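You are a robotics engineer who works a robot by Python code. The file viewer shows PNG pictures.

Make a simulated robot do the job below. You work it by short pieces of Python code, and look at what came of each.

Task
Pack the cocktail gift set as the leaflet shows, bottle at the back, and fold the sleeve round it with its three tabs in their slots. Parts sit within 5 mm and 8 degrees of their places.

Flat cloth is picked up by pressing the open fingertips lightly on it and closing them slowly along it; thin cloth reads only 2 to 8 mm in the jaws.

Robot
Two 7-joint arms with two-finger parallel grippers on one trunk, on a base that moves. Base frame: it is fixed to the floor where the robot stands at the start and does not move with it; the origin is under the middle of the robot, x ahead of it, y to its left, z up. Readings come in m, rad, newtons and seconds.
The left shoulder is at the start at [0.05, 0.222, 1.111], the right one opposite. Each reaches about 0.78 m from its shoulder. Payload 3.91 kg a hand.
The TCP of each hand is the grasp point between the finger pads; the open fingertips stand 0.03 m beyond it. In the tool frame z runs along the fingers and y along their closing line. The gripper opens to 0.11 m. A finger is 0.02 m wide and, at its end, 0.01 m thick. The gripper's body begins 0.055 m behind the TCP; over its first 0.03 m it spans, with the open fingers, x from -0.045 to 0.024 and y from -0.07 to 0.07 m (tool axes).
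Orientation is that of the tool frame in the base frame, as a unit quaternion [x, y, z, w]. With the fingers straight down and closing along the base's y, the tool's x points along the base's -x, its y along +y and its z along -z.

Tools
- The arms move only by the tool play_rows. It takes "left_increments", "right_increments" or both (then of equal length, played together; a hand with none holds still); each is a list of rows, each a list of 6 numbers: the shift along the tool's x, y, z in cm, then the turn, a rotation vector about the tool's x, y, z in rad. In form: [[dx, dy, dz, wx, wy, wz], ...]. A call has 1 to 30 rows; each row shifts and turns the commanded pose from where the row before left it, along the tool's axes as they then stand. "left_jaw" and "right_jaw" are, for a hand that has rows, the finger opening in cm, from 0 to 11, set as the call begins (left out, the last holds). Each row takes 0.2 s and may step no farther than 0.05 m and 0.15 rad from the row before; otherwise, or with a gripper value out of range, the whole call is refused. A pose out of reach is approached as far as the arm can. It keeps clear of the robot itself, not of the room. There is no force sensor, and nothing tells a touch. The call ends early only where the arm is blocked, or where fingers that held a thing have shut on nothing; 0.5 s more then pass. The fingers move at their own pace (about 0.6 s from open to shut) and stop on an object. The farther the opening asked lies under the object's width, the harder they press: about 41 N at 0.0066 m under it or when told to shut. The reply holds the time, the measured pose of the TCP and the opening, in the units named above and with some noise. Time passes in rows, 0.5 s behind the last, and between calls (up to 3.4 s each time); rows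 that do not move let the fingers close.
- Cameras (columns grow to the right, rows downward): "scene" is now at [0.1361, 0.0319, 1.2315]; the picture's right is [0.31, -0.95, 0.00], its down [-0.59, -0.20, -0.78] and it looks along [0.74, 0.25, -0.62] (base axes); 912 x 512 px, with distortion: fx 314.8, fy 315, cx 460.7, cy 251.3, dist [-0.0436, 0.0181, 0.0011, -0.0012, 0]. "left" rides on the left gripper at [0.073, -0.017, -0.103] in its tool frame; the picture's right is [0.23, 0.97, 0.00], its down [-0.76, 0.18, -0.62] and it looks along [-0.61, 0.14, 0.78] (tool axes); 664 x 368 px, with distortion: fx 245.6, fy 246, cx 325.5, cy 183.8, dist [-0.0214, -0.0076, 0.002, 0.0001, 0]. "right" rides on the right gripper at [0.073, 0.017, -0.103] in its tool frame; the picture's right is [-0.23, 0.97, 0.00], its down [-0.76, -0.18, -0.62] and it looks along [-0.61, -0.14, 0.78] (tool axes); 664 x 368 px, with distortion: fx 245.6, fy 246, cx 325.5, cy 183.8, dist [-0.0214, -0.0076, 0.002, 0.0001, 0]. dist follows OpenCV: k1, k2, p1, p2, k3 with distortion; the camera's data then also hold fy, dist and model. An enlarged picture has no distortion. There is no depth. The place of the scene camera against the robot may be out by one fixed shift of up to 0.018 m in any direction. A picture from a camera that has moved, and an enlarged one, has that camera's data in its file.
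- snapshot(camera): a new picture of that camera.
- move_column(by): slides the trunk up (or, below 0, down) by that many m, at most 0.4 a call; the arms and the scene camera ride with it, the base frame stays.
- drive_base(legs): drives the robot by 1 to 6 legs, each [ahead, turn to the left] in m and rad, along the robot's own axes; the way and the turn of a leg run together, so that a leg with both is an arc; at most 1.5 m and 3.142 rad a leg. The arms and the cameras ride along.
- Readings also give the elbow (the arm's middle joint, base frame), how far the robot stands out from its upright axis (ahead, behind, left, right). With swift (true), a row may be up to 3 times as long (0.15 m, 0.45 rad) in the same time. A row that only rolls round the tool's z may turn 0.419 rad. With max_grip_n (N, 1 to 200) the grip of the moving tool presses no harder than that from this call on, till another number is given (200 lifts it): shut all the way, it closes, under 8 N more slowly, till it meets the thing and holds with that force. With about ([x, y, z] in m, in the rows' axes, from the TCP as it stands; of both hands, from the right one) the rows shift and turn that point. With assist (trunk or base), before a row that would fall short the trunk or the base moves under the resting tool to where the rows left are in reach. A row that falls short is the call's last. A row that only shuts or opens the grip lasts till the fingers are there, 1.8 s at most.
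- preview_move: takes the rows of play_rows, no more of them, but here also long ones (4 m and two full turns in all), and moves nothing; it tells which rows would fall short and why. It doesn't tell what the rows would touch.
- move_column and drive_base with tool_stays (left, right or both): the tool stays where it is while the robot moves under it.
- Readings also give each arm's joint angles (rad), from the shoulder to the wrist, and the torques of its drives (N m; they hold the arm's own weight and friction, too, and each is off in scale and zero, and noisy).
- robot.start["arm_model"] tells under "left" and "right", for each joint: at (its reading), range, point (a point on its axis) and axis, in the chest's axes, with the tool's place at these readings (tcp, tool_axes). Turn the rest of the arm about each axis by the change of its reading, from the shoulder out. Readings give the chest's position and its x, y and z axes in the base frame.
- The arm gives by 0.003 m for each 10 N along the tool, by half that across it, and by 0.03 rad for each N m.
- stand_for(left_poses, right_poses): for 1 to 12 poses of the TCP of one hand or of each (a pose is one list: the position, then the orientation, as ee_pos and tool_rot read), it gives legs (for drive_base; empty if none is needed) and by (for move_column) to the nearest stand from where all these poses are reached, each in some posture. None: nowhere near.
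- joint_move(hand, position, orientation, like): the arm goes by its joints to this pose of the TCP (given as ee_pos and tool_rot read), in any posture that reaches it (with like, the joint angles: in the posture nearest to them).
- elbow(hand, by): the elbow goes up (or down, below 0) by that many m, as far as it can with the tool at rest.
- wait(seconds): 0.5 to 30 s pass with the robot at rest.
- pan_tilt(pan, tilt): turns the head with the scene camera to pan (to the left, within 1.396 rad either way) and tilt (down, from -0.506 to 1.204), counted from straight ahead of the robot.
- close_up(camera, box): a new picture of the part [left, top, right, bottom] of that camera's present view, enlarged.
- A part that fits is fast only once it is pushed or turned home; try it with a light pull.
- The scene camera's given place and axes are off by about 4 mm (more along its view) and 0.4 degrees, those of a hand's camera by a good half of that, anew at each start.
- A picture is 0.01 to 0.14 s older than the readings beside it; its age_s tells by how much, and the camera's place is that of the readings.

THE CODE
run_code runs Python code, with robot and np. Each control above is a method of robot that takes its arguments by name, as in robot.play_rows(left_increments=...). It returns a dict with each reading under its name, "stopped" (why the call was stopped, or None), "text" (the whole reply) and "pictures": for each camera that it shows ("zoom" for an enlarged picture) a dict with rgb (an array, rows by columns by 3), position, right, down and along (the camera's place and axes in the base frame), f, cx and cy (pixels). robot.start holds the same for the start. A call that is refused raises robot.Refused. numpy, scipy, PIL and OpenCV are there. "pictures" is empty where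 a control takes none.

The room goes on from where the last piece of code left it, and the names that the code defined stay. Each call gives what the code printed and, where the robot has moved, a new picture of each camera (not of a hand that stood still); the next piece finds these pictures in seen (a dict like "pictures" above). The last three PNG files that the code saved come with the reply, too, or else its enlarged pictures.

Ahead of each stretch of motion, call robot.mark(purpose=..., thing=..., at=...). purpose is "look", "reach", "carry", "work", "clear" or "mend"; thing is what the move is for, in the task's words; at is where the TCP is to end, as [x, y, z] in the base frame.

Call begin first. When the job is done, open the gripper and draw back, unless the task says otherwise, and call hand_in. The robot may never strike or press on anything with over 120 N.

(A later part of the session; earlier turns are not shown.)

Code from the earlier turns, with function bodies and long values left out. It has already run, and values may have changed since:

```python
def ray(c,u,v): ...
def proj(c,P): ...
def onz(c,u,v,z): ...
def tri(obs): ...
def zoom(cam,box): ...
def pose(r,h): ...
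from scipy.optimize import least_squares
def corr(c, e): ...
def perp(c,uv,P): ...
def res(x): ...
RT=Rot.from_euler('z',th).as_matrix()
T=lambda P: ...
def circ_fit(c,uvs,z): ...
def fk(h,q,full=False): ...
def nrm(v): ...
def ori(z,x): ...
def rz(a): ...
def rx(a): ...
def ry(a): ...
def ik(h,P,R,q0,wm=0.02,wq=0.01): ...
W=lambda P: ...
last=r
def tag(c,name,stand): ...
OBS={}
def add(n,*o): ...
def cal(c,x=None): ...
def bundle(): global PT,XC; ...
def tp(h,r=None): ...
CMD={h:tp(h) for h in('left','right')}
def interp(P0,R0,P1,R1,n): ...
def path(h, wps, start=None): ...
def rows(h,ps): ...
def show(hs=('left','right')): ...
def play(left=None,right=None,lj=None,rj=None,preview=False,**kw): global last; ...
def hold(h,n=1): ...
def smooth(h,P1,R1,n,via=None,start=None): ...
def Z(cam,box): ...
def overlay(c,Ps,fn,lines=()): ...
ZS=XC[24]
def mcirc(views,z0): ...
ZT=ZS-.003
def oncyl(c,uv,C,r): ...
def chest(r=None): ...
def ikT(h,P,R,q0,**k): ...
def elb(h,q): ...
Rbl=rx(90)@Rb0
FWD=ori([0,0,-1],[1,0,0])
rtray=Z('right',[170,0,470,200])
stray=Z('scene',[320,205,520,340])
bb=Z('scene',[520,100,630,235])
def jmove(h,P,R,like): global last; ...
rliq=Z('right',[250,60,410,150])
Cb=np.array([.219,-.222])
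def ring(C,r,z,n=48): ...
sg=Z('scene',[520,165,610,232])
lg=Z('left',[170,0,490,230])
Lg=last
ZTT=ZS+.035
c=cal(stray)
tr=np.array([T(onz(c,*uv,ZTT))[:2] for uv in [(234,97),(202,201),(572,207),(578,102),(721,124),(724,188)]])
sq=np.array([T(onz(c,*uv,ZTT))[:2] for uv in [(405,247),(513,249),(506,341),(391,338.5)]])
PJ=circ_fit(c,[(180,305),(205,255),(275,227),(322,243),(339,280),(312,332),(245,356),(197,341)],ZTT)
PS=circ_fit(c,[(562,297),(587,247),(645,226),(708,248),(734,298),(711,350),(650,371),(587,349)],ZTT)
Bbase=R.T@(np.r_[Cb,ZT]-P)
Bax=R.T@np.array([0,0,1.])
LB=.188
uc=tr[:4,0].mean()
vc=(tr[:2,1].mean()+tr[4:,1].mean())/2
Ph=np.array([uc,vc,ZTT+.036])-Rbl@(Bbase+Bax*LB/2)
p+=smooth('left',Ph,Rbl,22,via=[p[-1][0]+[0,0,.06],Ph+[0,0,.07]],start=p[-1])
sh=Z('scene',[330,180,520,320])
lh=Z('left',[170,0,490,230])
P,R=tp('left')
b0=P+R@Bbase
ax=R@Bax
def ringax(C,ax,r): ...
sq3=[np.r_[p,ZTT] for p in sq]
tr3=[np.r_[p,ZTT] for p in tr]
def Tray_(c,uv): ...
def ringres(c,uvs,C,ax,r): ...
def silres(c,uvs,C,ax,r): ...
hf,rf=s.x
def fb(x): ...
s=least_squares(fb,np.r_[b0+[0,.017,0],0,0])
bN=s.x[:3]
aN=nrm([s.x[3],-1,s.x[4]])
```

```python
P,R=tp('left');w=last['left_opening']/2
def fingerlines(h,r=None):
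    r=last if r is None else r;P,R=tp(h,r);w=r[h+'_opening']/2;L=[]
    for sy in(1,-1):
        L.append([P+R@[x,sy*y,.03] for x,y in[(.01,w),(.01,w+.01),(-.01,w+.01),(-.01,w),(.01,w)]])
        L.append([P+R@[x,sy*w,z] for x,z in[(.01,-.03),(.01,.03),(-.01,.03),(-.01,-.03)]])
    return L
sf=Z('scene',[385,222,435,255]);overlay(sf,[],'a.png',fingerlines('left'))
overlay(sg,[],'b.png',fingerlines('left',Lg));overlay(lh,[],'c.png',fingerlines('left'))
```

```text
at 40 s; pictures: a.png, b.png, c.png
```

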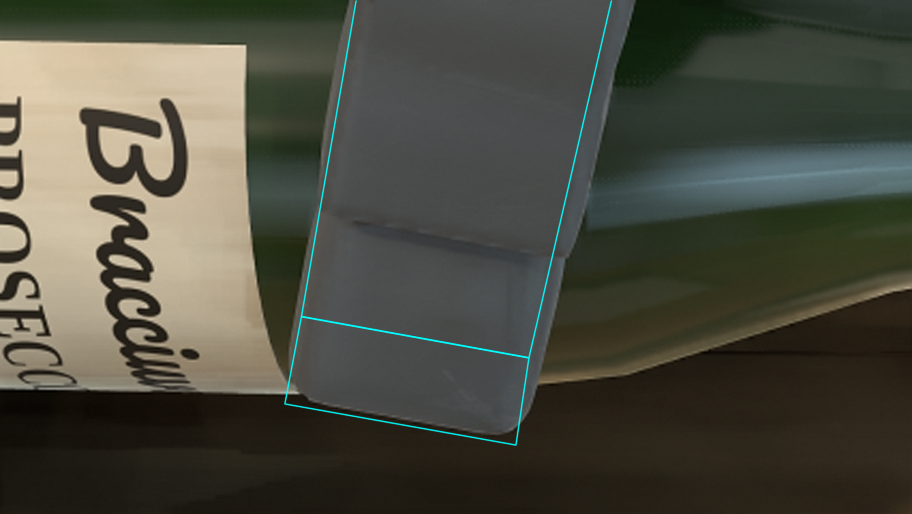

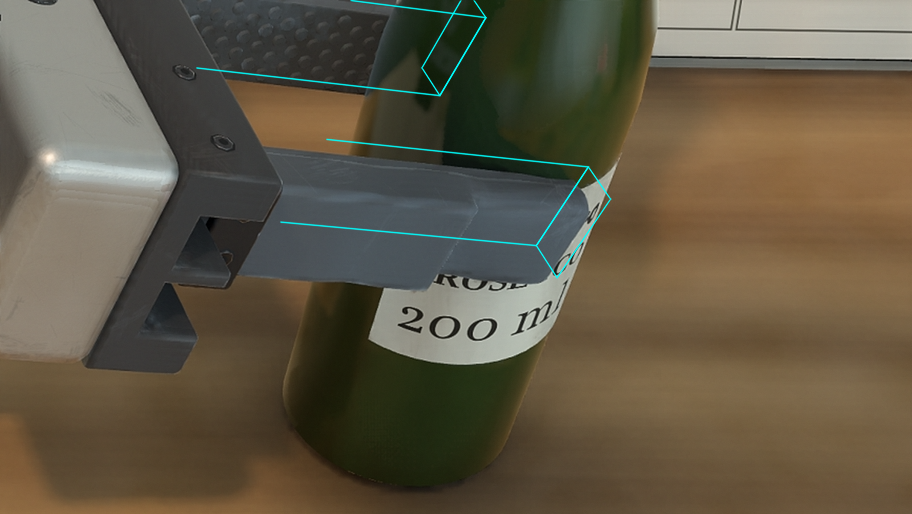

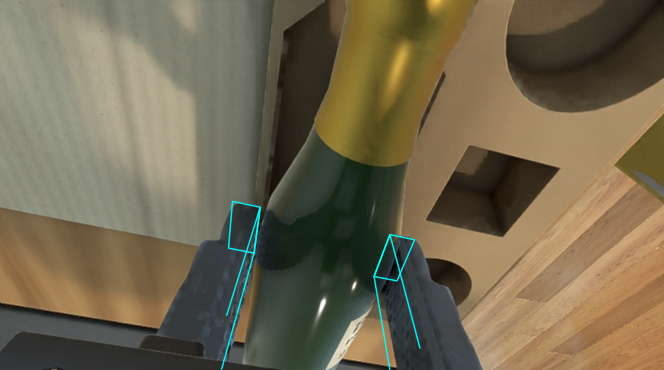

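```python
P0=CMD['left'][0]
play(left=path('left',[([.1200,P0[1]-.0168,P0[2]-.001],None,.006),([.1200,P0[1]-.0168,.8925],None,.004)]))
sh=Z('scene',[330,195,520,335]);lh=Z('left',[170,0,490,230])
```

```text
left T [ 0.1198 -0.0093  0.8924] err mm [-0.2 -0.6 -0.1] rot deg [-0.2  -0.08  0.15] open 0.0496 
   q [1.934, 0.099, -2.131, 1.59, -1.251, 1.323, -0.274] tau [10.92, 0.57, 4.75, -2.42, -0.23, 0.38, 0.11]
at 42 s; pictures: scene, left, 080_zoom.png, 081_zoom.png
```

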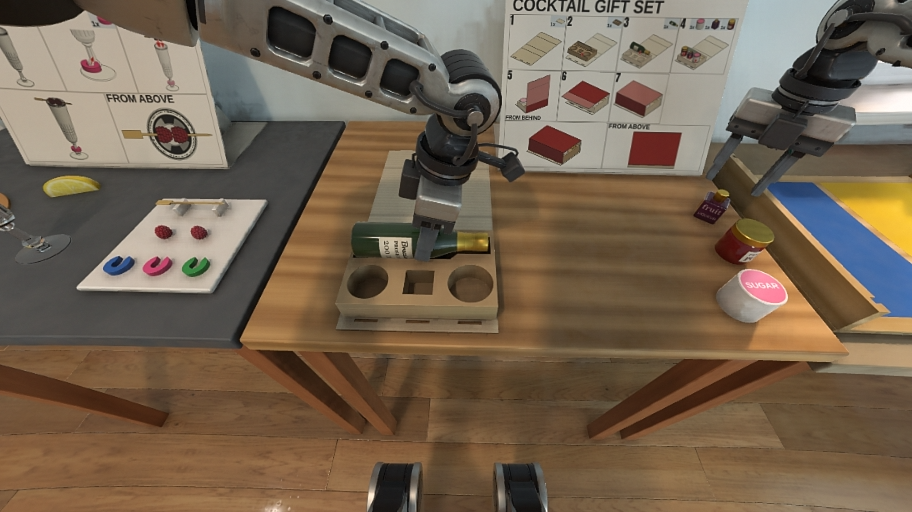

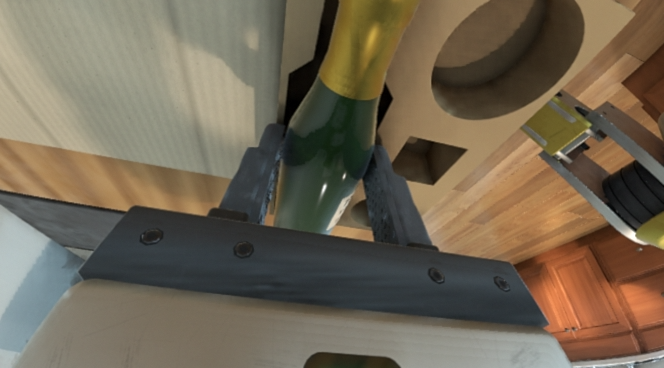

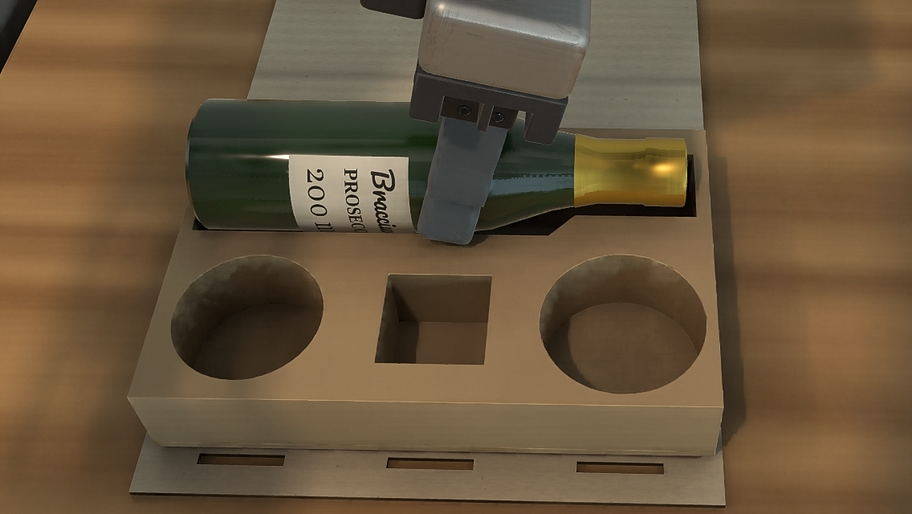

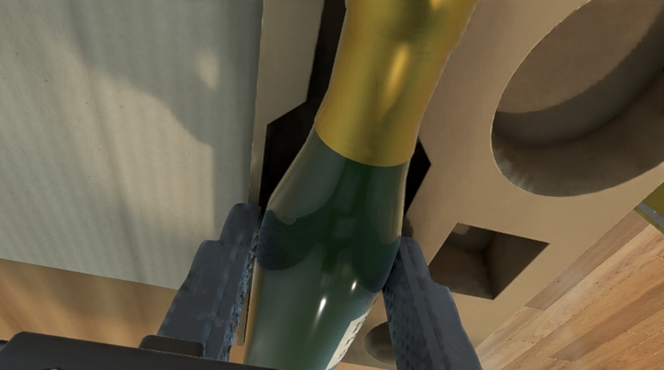

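```python
robot.mark(purpose='clear',thing='bottle',at=list(W(CMD['left'][0]+[0,0,.06])))
play(left=path('left',[(CMD['left'][0]-[0,0,.001],None,.001)])*2,lj=5.5)
play(left=path('left',[(CMD['left'][0]+[0,0,.05],None,.017)]),lj=6.0)
sh=Z('scene',[330,195,520,335]);lh=Z('left',[170,0,490,230])
```

```text
left T [ 0.1199 -0.0084  0.8909] err mm [-0.1  0.3 -0.6] rot deg [-0.14 -0.17  0.13] open 0.0549 
   q [1.93, 0.099, -2.133, 1.59, -1.253, 1.321, -0.274] tau [9.5, 0.19, 4.14, -2.19, -0.06, 0.26, 0.06]
left T [ 0.119  -0.009   0.9412] err mm [-1.  -0.4 -0.3] rot deg [-0.29 -0.16  0.23] open 0.0599 
   q [2.016, 0.131, -2.066, 1.597, -1.189, 1.412, -0.305] tau [9.83, 0.49, 4.57, -2.37, 0.01, 0.29, -0.02]
at 44 s; pictures: scene, left, 085_zoom.png, 086_zoom.png
```

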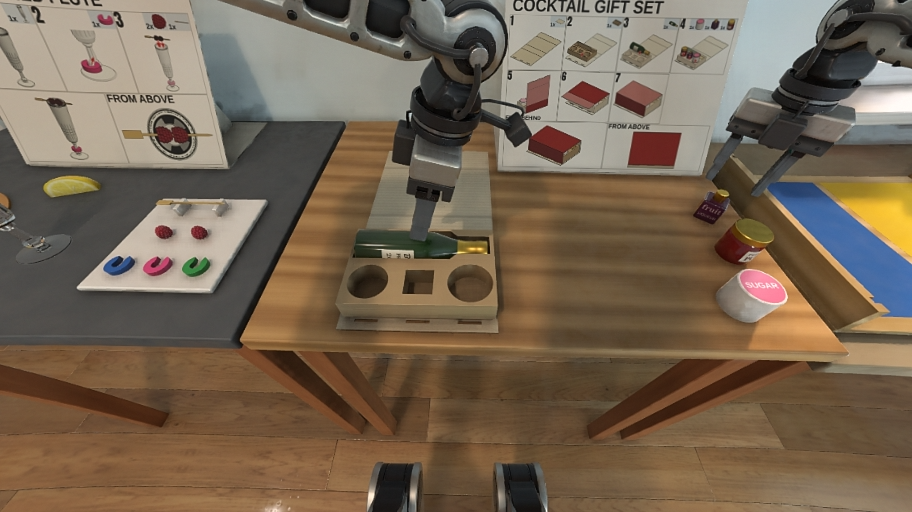

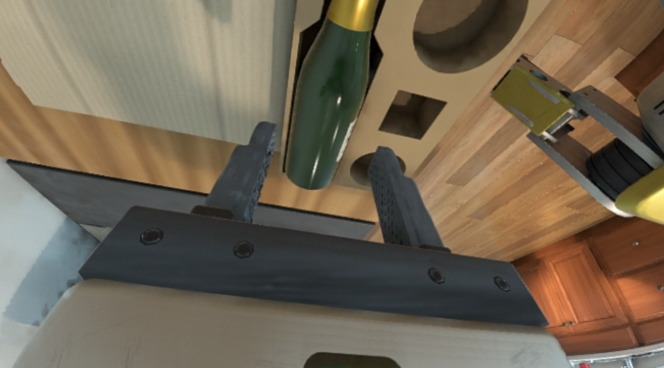

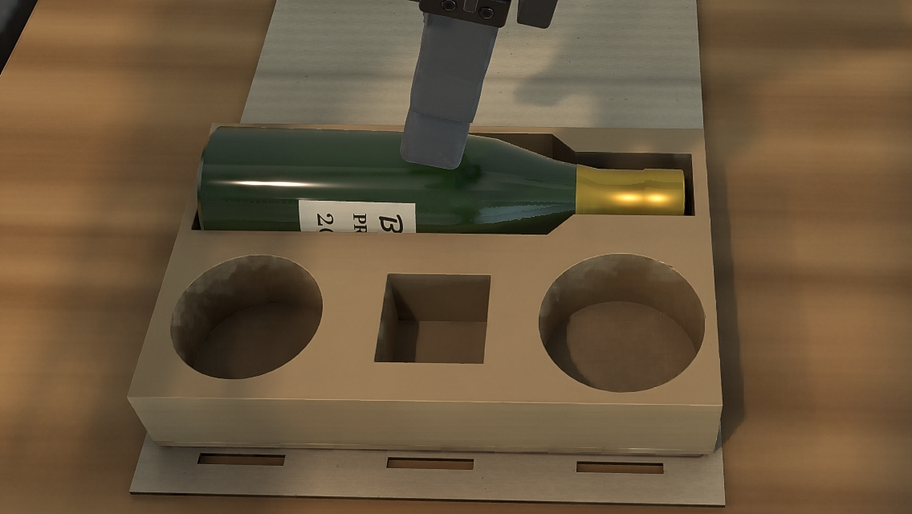

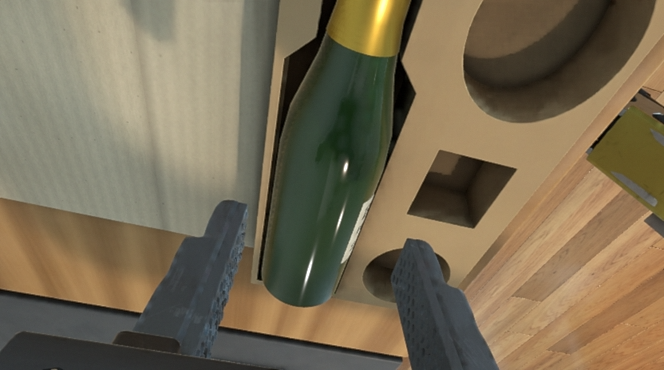

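```python
c=cal(rliq)
print(T(tri([(cal(o[0]),o[1],o[2]) for o in OBS['liqcap']]+[(c,302,263)])[0]),T(onz(c,302,263,.8747)))
q=np.array([T(onz(c,*uv,ZT+.036))[:2] for uv in [(187,150),(383,109),(411,292),(233,325)]]);print(q,q.mean(0))
for i in range(4):
    d=q[(i+1)%4]-q[i];print(np.linalg.norm(d),np.degrees(np.arctan2(d[1],d[0]))%90-90)
```

```text
[ 0.2326 -0.4937  0.8733] [ 0.2333 -0.495   0.8747]
[[ 0.2571 -0.492 ]
 [ 0.2358 -0.5192]
 [ 0.2087 -0.4978]
 [ 0.2303 -0.4703]] [ 0.233  -0.4948]
0.03445493679112417 -38.083722448295134
0.034455172095015765 -38.228677823616096
0.034968574095529455 -38.100915184378614
0.03444980824168948 -39.08301282544441
at 44 s; pictures: none, as the robot has not moved
```

```python
RL0=ori([0,0,-1],[0,-1,0]);RR0=ori([0,0,-1],[0,1,0])
robot.mark(purpose='reach',thing='liqueur',at=list(W([.233,-.494,.8795])))
pl_=smooth('left',[.27,.15,.94],RL0,10)
pr_=smooth('right',[.234,-.4935,.8798],rz(-38.2)@FWD,10)
play(left=pl_,right=pr_,lj=0,rj=5.0)
play(right=hold('right'),rj=0,max_grip_n=25)
rg=Z('right',[230,90,430,200]);Rg=last
```

```text
left T [0.2694 0.15   0.9398] err mm [-0.6  0.  -0.2] rot deg [-0.12 -0.23  0.09] open 0.0 
   q [1.833, 0.421, -2.046, 1.047, -1.176, 1.384, -1.056] tau [12.26, -0.79, 4.14, -1.88, -0.08, -0.02, 0.11]
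right T [ 0.2325 -0.4938  0.8797] err mm [-1.5 -0.3 -0.1] rot deg [ 0.05 -0.16 -0.22] open 0.0504 
   q [1.581, 0.944, -1.756, 1.04, -1.475, 1.421, 0.778] tau [12.14, -1.14, 4.52, -0.26, -0.03, -0.1, -0.09]
right T [ 0.2325 -0.4937  0.8796] err mm [-1.5 -0.2 -0.2] rot deg [ 0.05 -0.16 -0.22] open 0.0354 
   q [1.581, 0.942, -1.756, 1.04, -1.475, 1.421, 0.778] tau [12.18, -0.55, 3.95, -0.25, -0.15, -0.05, -0.02]
at 47 s; pictures: scene, right, left, 090_zoom.png
```

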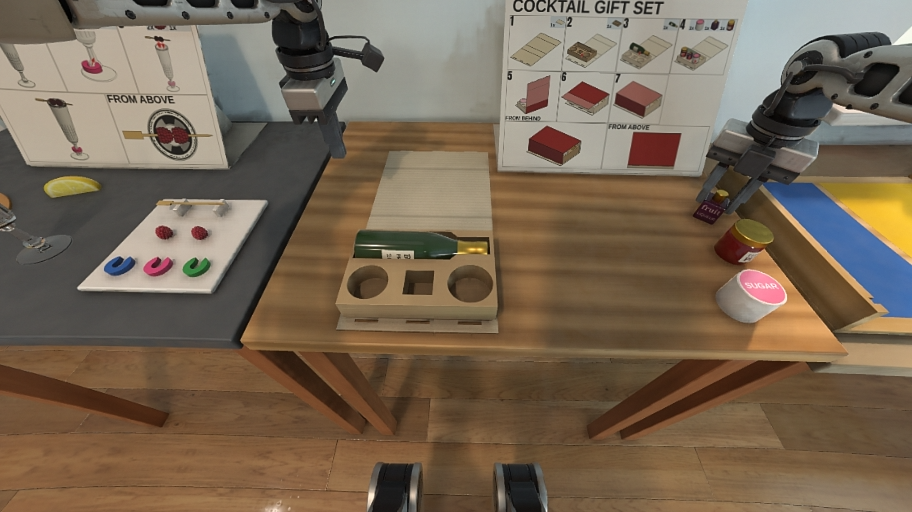

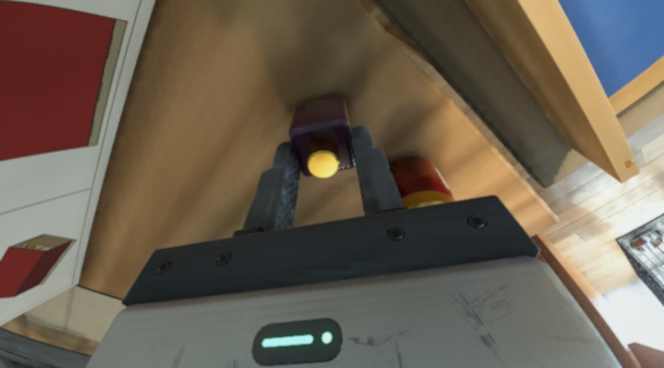

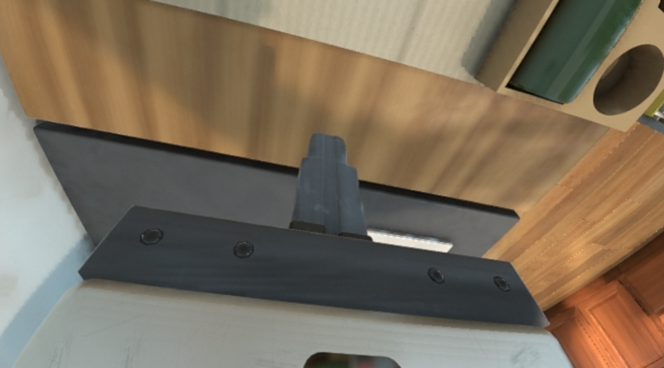

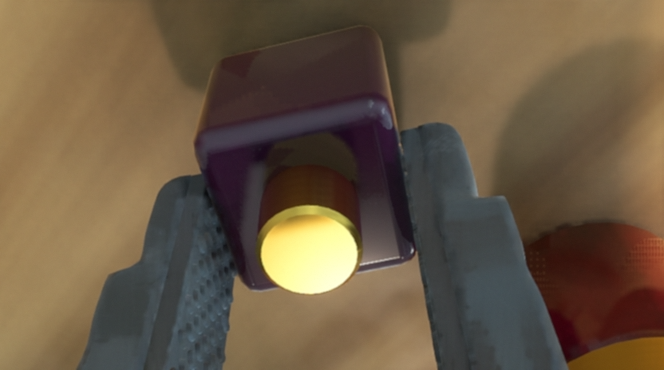

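```python
P,R=tp('right');off=R.T@(T(onz(cal(rg),311,250,.874))-P);print(off)
robot.mark(purpose='carry',thing='liqueur',at=list(W([.0535,0,.89])))
p=path('right',[(CMD['right'][0]+[0,0,.016],None,.008)])
E_=np.array([.0533-off[0],0.0,.925])
p+=smooth('right',E_,FWD,21,via=[p[-1][0]+[0,0.03,.11],E_+[0,-.05,.07]],start=p[-1])
print(max(np.linalg.norm(r_[:3]) for r_ in rows('right',p)))
play(right=p)
rg2=Z('right',[230,90,430,200]);rh=Z('right',[190,20,470,180]);sh=Z('scene',[350,235,500,325])
```

```text
[ 0.002  -0.0008  0.0056]
4.3599177999145
right T [ 0.0509 -0.0018  0.9233] err mm [-0.3 -1.8 -1.7] rot deg [-0.02 -0.11 -0.42] open 0.0353 
   q [1.698, 0.115, -1.686, 1.737, -1.464, 1.45, 1.635] tau [11.25, -0.05, 5.62, -0.24, -0.06, -0.04, -0.09]
at 52 s; pictures: scene, right, 093_zoom.png, 094_zoom.png, 095_zoom.png
```

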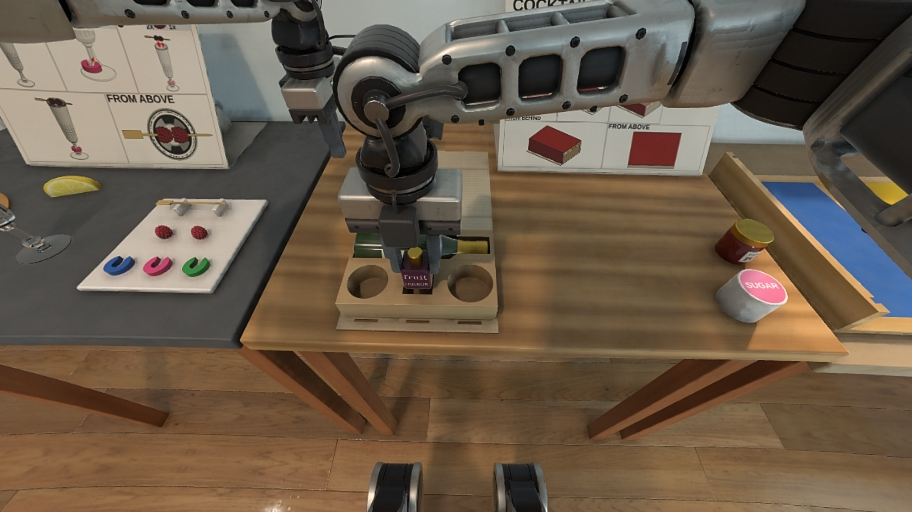

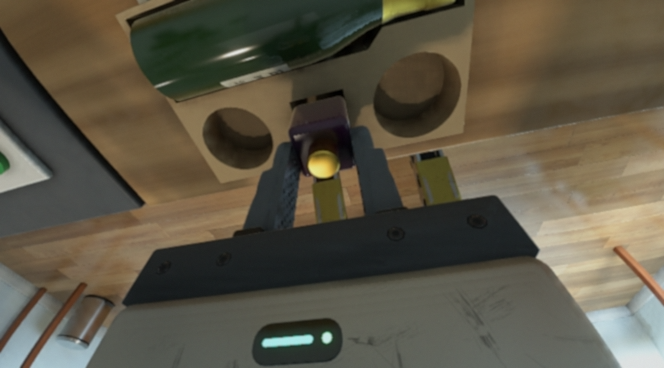

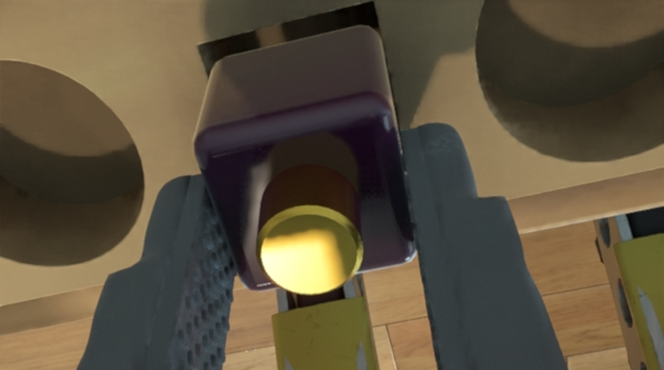

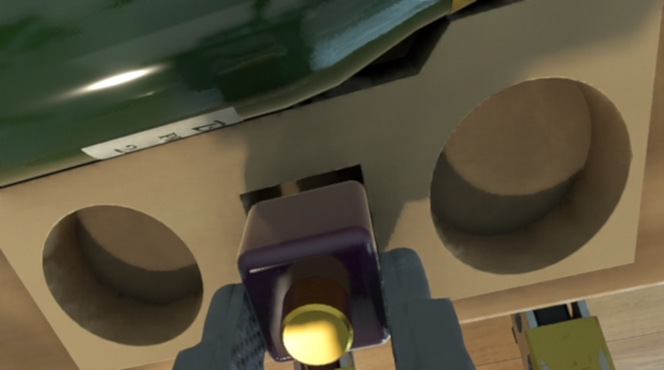

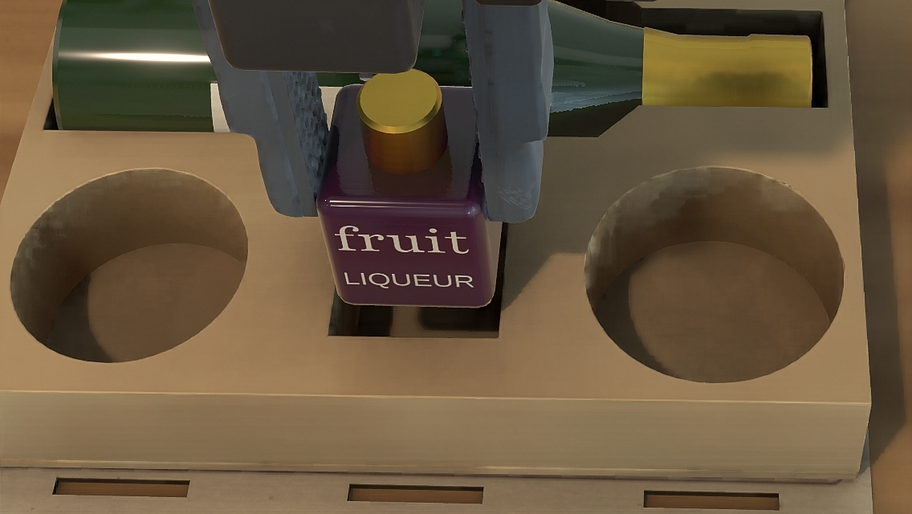

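```python
c=cal(rg2);print('back pocket',[T(onz(c,*uv,ZTT))[:2] for uv in [(197,45),(374,1)]],'bottle',[T(onz(c,*uv,.866))[:2] for uv in [(222,59),(362,25),(211,68),(383,38)]])
c=cal(sh);print('front pocket',[T(onz(c,*uv,ZTT))[:2] for uv in [(328,335),(499,339)]],'bottle',[T(onz(c,*uv,.866))[:2] for uv in [(348,304),(480,308),(336,290),(495,293)]])
print(circ_fit(cal(rh),[(42,260),(60,222),(105,205),(165,224),(203,285),(185,328),(135,346),(70,318)],ZTT),circ_fit(cal(rh),[(430,195),(465,118),(550,76),(610,98),(632,155),(595,235),(515,274),(455,254)],ZTT))
```

```text
back pocket [array([0.0717, 0.0207]), array([ 0.0717, -0.018 ])] bottle [array([0.0697, 0.0151]), array([ 0.0697, -0.0147]), array([0.0684, 0.018 ]), array([ 0.066 , -0.0183])]
front pocket [array([0.0345, 0.0191]), array([ 0.0342, -0.02  ])] bottle [array([0.0387, 0.0142]), array([ 0.0382, -0.0158]), array([0.0424, 0.0174]), array([ 0.0423, -0.0189])]
(array([0.0523, 0.0696]), np.float64(0.0271), 0.0003) (array([ 0.0529, -0.0676]), np.float64(0.0303), 0.0001)
at 52 s; pictures: none, as the robot has not moved
```

```python
P0=CMD['right'][0]+[-.0007,.0007,0]
play(right=path('right',[([P0[0],P0[1],.921],None,.002),([P0[0],P0[1],.891],None,.006)]))
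rg2=Z('right',[230,90,430,200])
```

```text
right T [ 0.0505 -0.0002  0.8904] err mm [-0.1 -0.9 -0.6] rot deg [-0.02 -0.11 -0.42] open 0.0353 
   q [1.642, 0.101, -1.738, 1.726, -1.527, 1.4, 1.642] tau [10.86, -0.6, 5.48, -0.1, -0.09, -0.1, -0.06]
at 54 s; pictures: scene, right, 098_zoom.png
```

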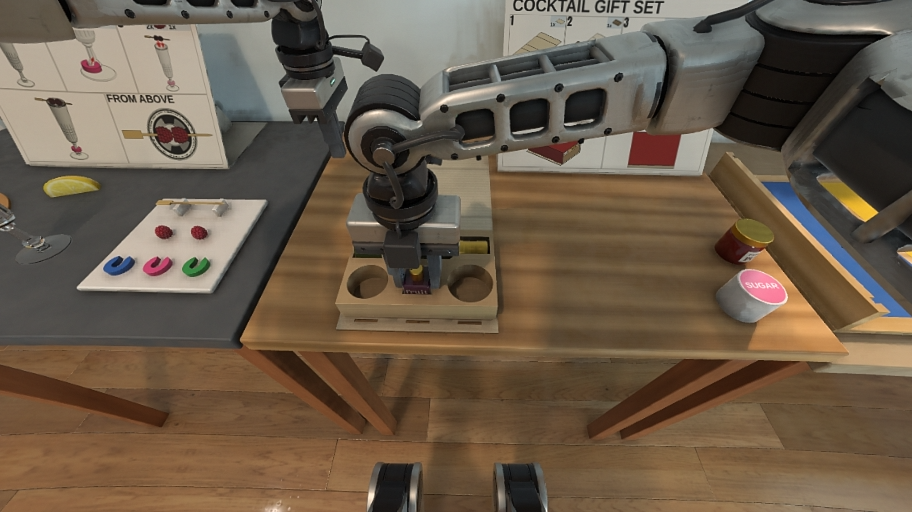

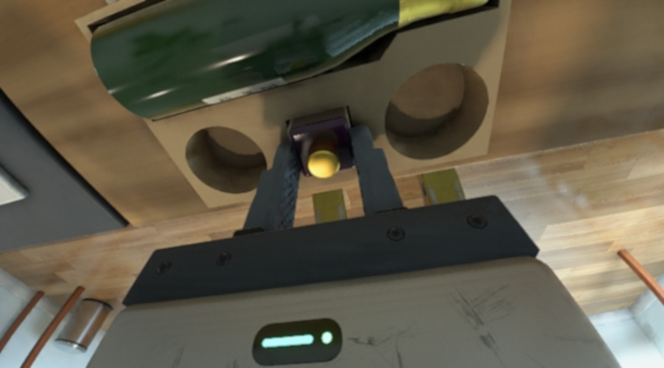

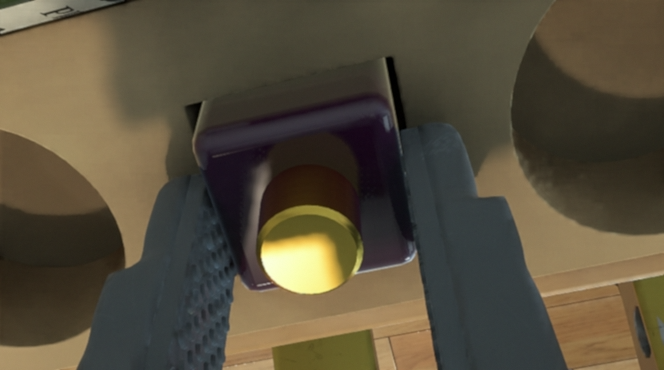

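```python
robot.mark(purpose='clear',thing='liqueur',at=list(W(CMD['right'][0]+[0,0,.04])))
play(right=hold('right'),rj=4.6)
robot.mark(purpose='reach',thing='puree jar',at=list(W([.1475,-.497,.889])))
p=path('right',[(CMD['right'][0]+[0,0,.036],None,.012)])
E_=np.array([.1485,-.496,.915])
p+=smooth('right',E_,rz(30)@FWD,18,via=[p[-1][0]+[0,-.02,.05],E_+[0,.03,.05]],start=p[-1])
print(max(np.linalg.norm(r_[:3]) for r_ in rows('right',p)))
play(right=p,rj=6.8)
rj_=Z('right',[230,60,430,175]);sh=Z('scene',[350,235,500,325])
```

```text
right T [ 0.0504 -0.0001  0.8903] err mm [-0.2 -0.8 -0.7] rot deg [ 0.    0.   -0.08] open 0.0462 
   q [1.642, 0.101, -1.738, 1.726, -1.527, 1.4, 1.637] tau [11.14, -0.54, 5.43, 0.04, -0.04, -0.07, -0.02]
4.988071751472108
right T [ 0.1476 -0.4977  0.9147] err mm [-0.9 -1.7 -0.3] rot deg [ 0.22  0.14 -0.49] open 0.0685 
   q [1.653, 1.265, -1.695, 1.515, -1.539, 1.527, -0.25] tau [8.75, -0.89, 5.49, 0.48, -0.08, -0.09, 0.0]
at 60 s; pictures: scene, right, 102_zoom.png, 103_zoom.png
```

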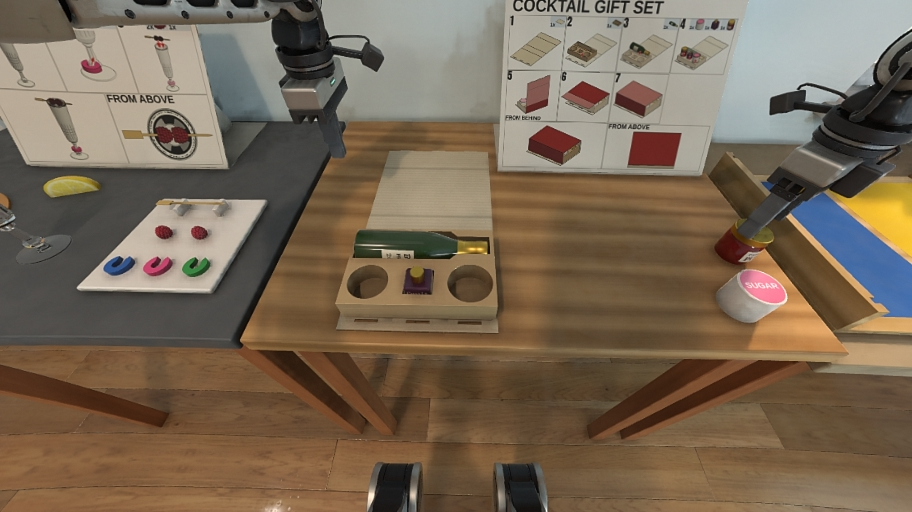

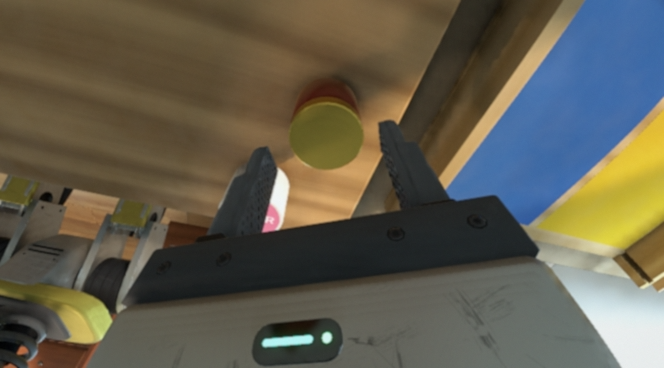

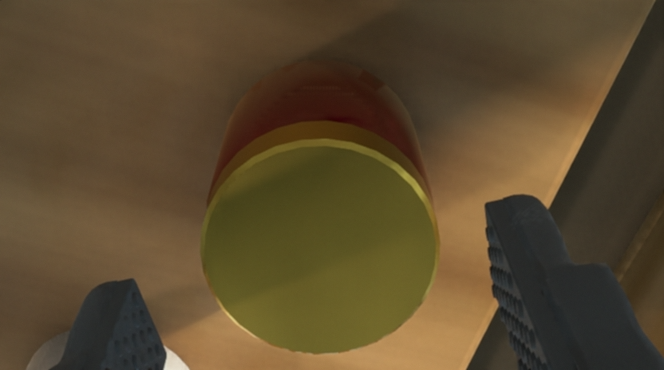

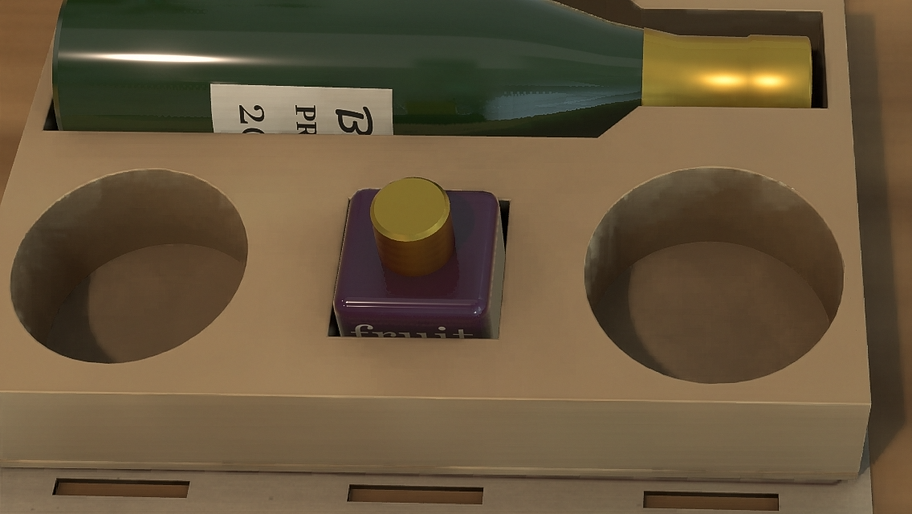

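```python
J=circ_fit(cal(rj_),[(201,250),(235,172),(320,139),(403,168),(439,245),(403,324),(320,354),(235,323)],.8735);print(J)
err=tp('right')[0]-CMD['right'][0]
G=np.r_[J[0]-err[:2]*.6,.8895];print(G)
assert np.linalg.norm(G[:2]-CMD['right'][0][:2])<.005
play(right=path('right',[(G,None,.007)]))
play(right=hold('right'),rj=0,max_grip_n=35)
rg=Z('right',[230,80,430,210]);P,R=tp('right');offJ=R.T@(np.r_[J[0],ZT]-P);print(offJ)
robot.mark(purpose='carry',thing='puree jar',at=list(W([.0535,.069,.8965])))
p=path('right',[(CMD['right'][0]+[0,0,.016],None,.008)])
E_=np.array([.0532-offJ[0],0.0698,ZTT+.007+offJ[2]])
p+=smooth('right',E_,FWD,21,via=[p[-1][0]+[0,0.03,.11],E_+[0,-.05,.08]],start=p[-1])
print(max(np.linalg.norm(r_[:3]) for r_ in rows('right',p)));print(np.array([a for a,b in p[-8:]]).T)
```

```text
(array([ 0.1467, -0.4957]), np.float64(0.0253), 0.0001)
[ 0.1472 -0.4946  0.8895]
right T [ 0.1478 -0.4963  0.8905] err mm [ 0.6 -1.7  1. ] rot deg [ 0.23  0.02 -0.49] open 0.0685 
   q [1.646, 1.258, -1.77, 1.518, -1.538, 1.443, -0.241] tau [8.34, -1.77, 5.28, 0.41, 0.0, -0.14, 0.0]
right T [ 0.1478 -0.4962  0.8903] err mm [ 0.6 -1.6  0.8] rot deg [ 0.1   0.13 -0.13] open 0.0509 
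   q [1.644, 1.258, -1.768, 1.518, -1.538, 1.443, -0.246] tau [9.14, -1.18, 5.57, 0.63, -0.07, -0.08, -0.11]
[-0.0006 -0.0009  0.0689]
4.750829990359251
[[ 0.0736  0.0676  0.0627  0.059   0.0564  0.0548  0.054   0.0538]
 [-0.0659 -0.0302  0.      0.0244  0.043   0.0562  0.0648  0.0698]
 [ 0.9846  0.9789  0.9721  0.9646  0.9567  0.9489  0.9416  0.9353]]
at 62 s; pictures: scene, right, 107_zoom.png
```

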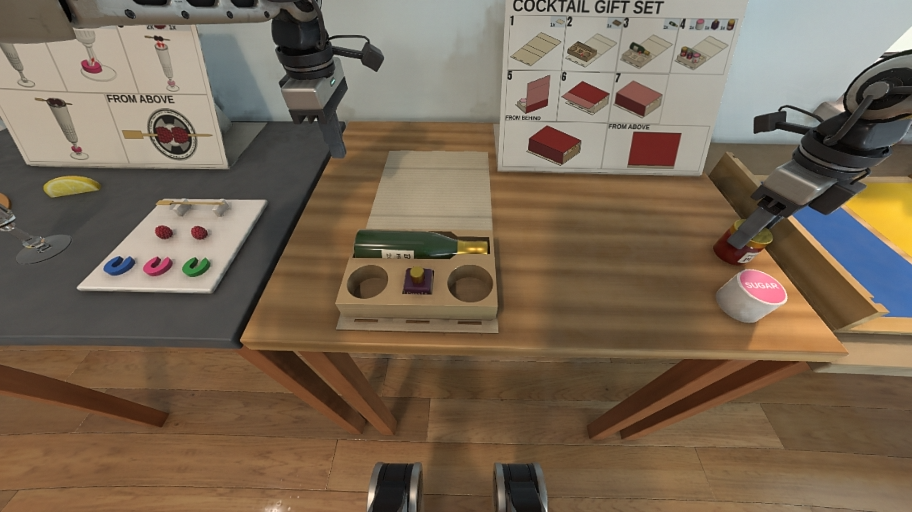

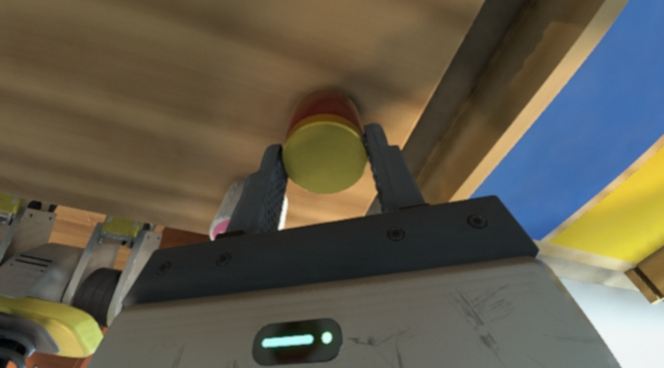

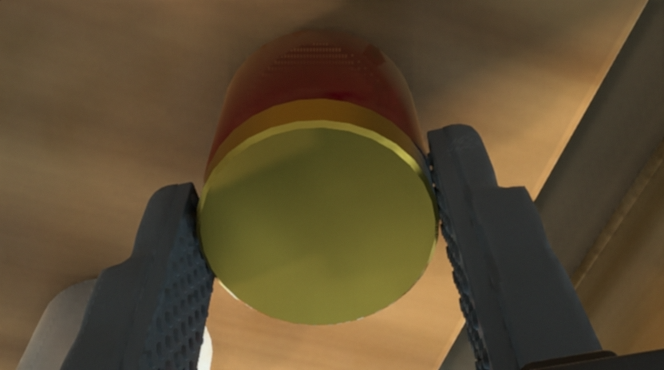

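```python
play(right=p)
rg2=Z('right',[230,80,430,210]);rh=Z('right',[230,50,430,160]);sh=Z('scene',[320,240,440,320])
```

```text
right T [0.0541 0.0698 0.9374] err mm [0.2 0.  2.1] rot deg [ 0.36  0.06 -0.08] open 0.0509 
   q [1.731, -0.122, -1.679, 1.463, -1.396, 1.456, 1.587] tau [11.29, 0.69, 5.15, -0.89, -0.16, -0.13, -0.13]
at 67 s; pictures: scene, right, 110_zoom.png, 111_zoom.png, 112_zoom.png
```

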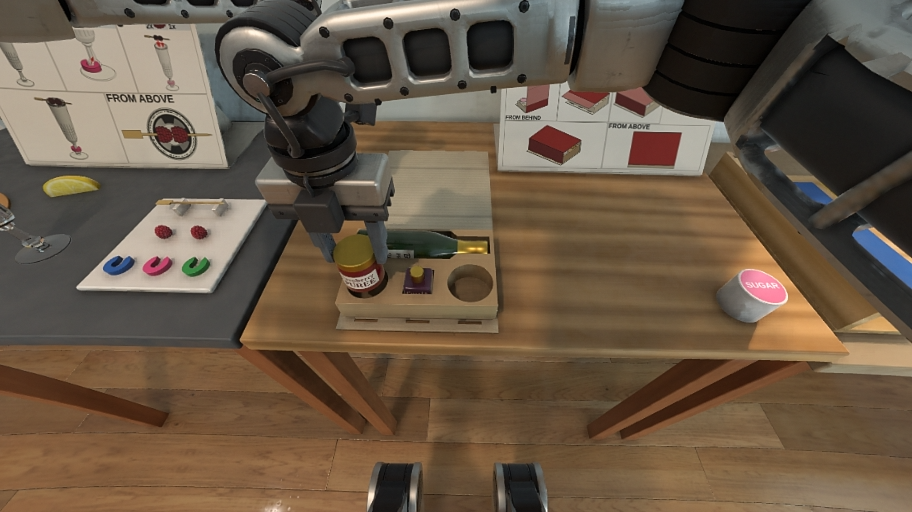

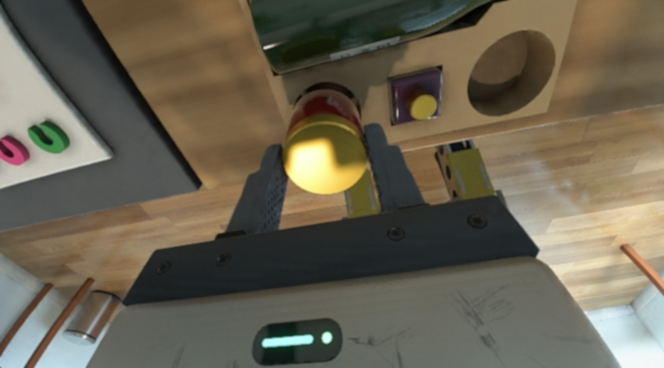

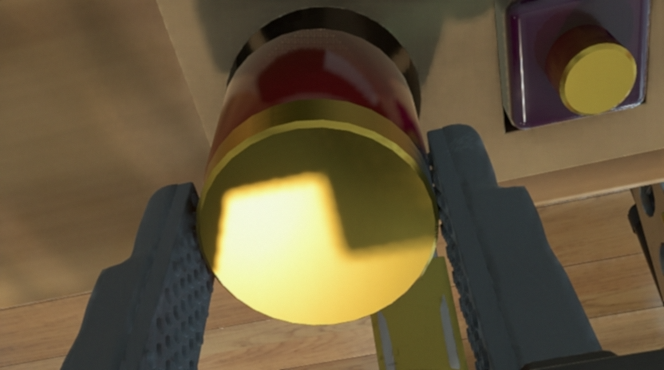

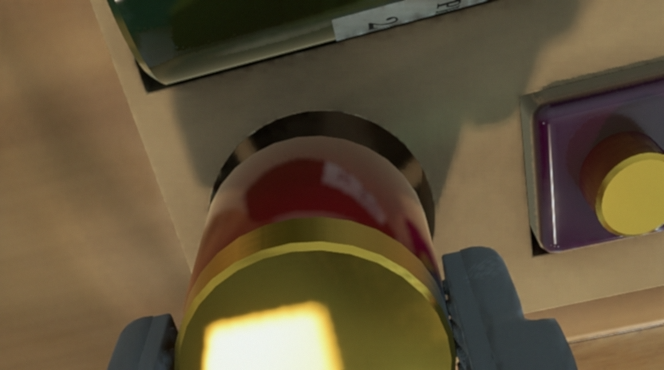

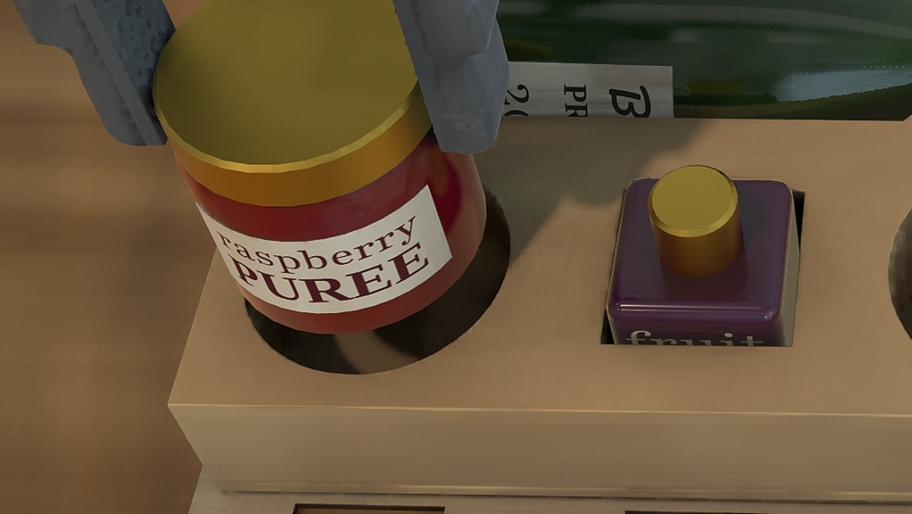

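```python
def cfix(c,uvs,z,r):
    P=np.array([T(onz(cal(c),*uv,z))[:2] for uv in uvs]);x0=circ_fit(cal(c),uvs,z)[0]
    s=least_squares(lambda x:np.linalg.norm(P-x,axis=1)-r,x0);return s.x,np.abs(s.fun).max().round(4)
zb_=tp('right')[0][2]-offJ[2]+.002
print('hand pocket',cfix(rh,[(210,200),(232,153),(275,120),(325,110),(385,129),(422,167),(436,215)],ZTT,.0273),'jar',cfix(rh,[(232,172),(275,143),(322,135),(375,151),(410,183)],zb_,.0255))
print('scene pocket',cfix(sh,[(245,305),(268,347),(310,369),(350,374),(420,360),(480,315),(510,245)],ZTT,.0276),'jar',cfix(sh,[(250,300),(285,325),(335,334),(400,321),(455,281),(485,225)],zb_,.0255))
```

```text
hand pocket (array([0.0541, 0.0704]), np.float64(0.0001)) jar (array([0.0543, 0.0716]), np.float64(0.0001))
scene pocket (array([0.0537, 0.0689]), np.float64(0.0002)) jar (array([0.0541, 0.0698]), np.float64(0.0002))
at 67 s; pictures: none, as the robot has not moved
```

```python
P0=CMD['right'][0]+[-.0003,-.0007,0]
play(right=path('right',[([P0[0],P0[1],.927],None,.003),([P0[0],P0[1],.903],None,.006),([P0[0],P0[1],.897],None,.003)]))
rg2=Z('right',[230,80,430,210])
```

```text
right T [0.0557 0.0673 0.8976] err mm [ 2.1 -1.8  0.6] rot deg [ 0.36  0.06 -0.08] open 0.0509 
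   q [1.667, -0.127, -1.744, 1.463, -1.454, 1.391, 1.592] tau [11.48, 0.46, 5.7, -0.33, -0.11, -0.12, -0.09]
at 69 s; pictures: scene, right, 115_zoom.png
```

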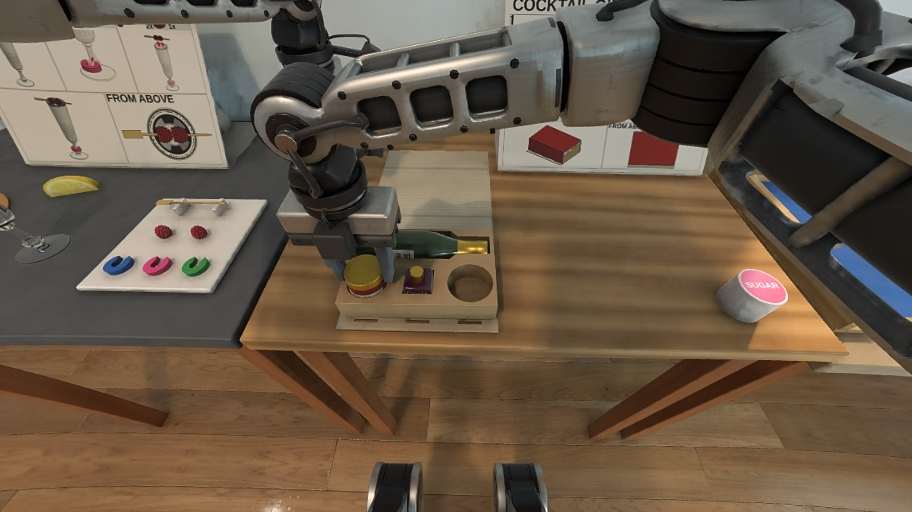

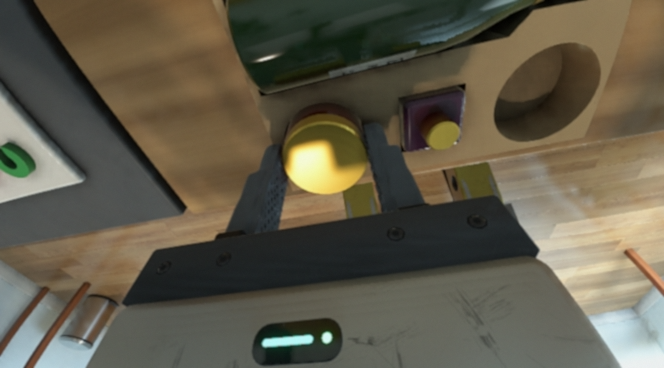

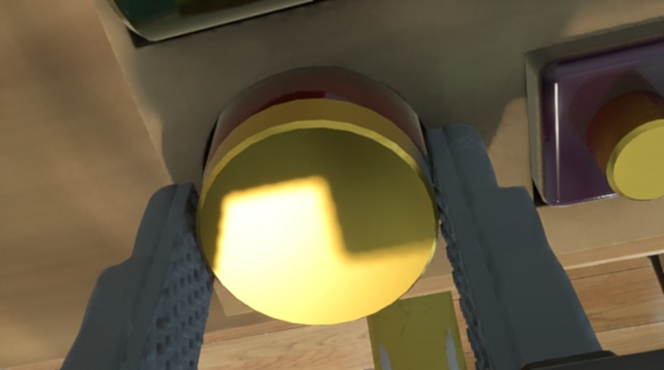

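```python
robot.mark(purpose='clear',thing='puree jar',at=list(W(CMD['right'][0]+[0,0,.035])))
play(right=hold('right'),rj=6.1)
robot.mark(purpose='reach',thing='sugar tin',at=list(W([.0497,-.4542,.8846])))
p=path('right',[(CMD['right'][0]+[0,0,.033],None,.011)])
E_=np.array([.0502,-.453,.91])
p+=smooth('right',E_,FWD,18,via=[p[-1][0]+[0,-.02,.04],E_+[0,.03,.05]],start=p[-1])
play(right=p,rj=7.3)
rj_=Z('right',[230,60,430,185]);sh=Z('scene',[330,235,510,335])
```

```text
right T [0.0557 0.0676 0.8976] err mm [ 2.2 -1.5  0.6] rot deg [-0.23  0.04 -0.08] open 0.0607 
   q [1.667, -0.134, -1.745, 1.454, -1.452, 1.4, 1.59] tau [11.66, 0.01, 5.24, 0.11, -0.04, -0.03, -0.04]
Traceback (most recent call last):
  File "code48", line 8, in <module>
    play(right=p,rj=7.3)
    ~~~~^^^^^^^^^^^^^^^^
  File "code17", line 43, in play
    last=robot.play_rows(**a,**kw)
Refused: row 12 steps farther than a row can; nothing moved
at 69 s; pictures: scene, right
```

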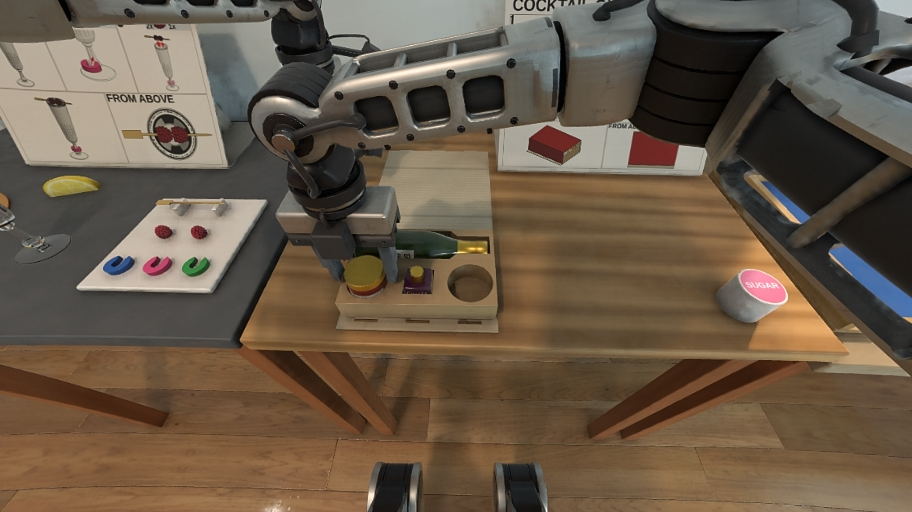

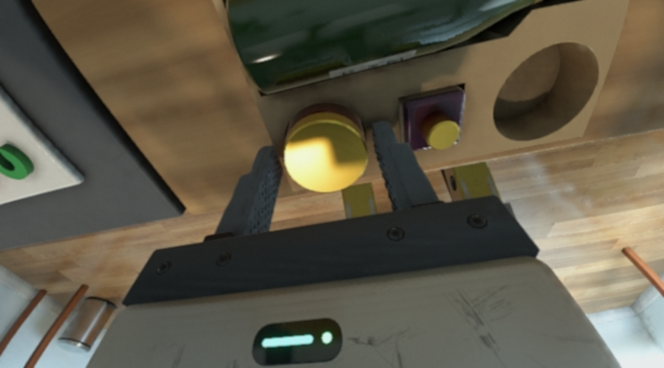

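```python
p=path('right',[(CMD['right'][0]+[0,0,.033],None,.011)])
p+=smooth('right',E_,FWD,20,via=[p[-1][0]+[0,-.03,.04],E_+[0,.04,.05]],start=p[-1])
play(right=p,rj=7.1)
rj_=Z('right',[230,60,430,185]);sh=Z('scene',[330,235,510,335])
```

```text
right T [ 0.0483 -0.4528  0.9097] err mm [-1.9  0.2 -0.3] rot deg [-0.02 -0.11 -0.08] open 0.0707 
   q [1.717, 1.534, -1.765, 2.026, -1.587, 1.525, 0.513] tau [5.39, -2.37, 5.02, 0.02, -0.12, -0.15, -0.1]
at 74 s; pictures: scene, right, 121_zoom.png, 122_zoom.png
```

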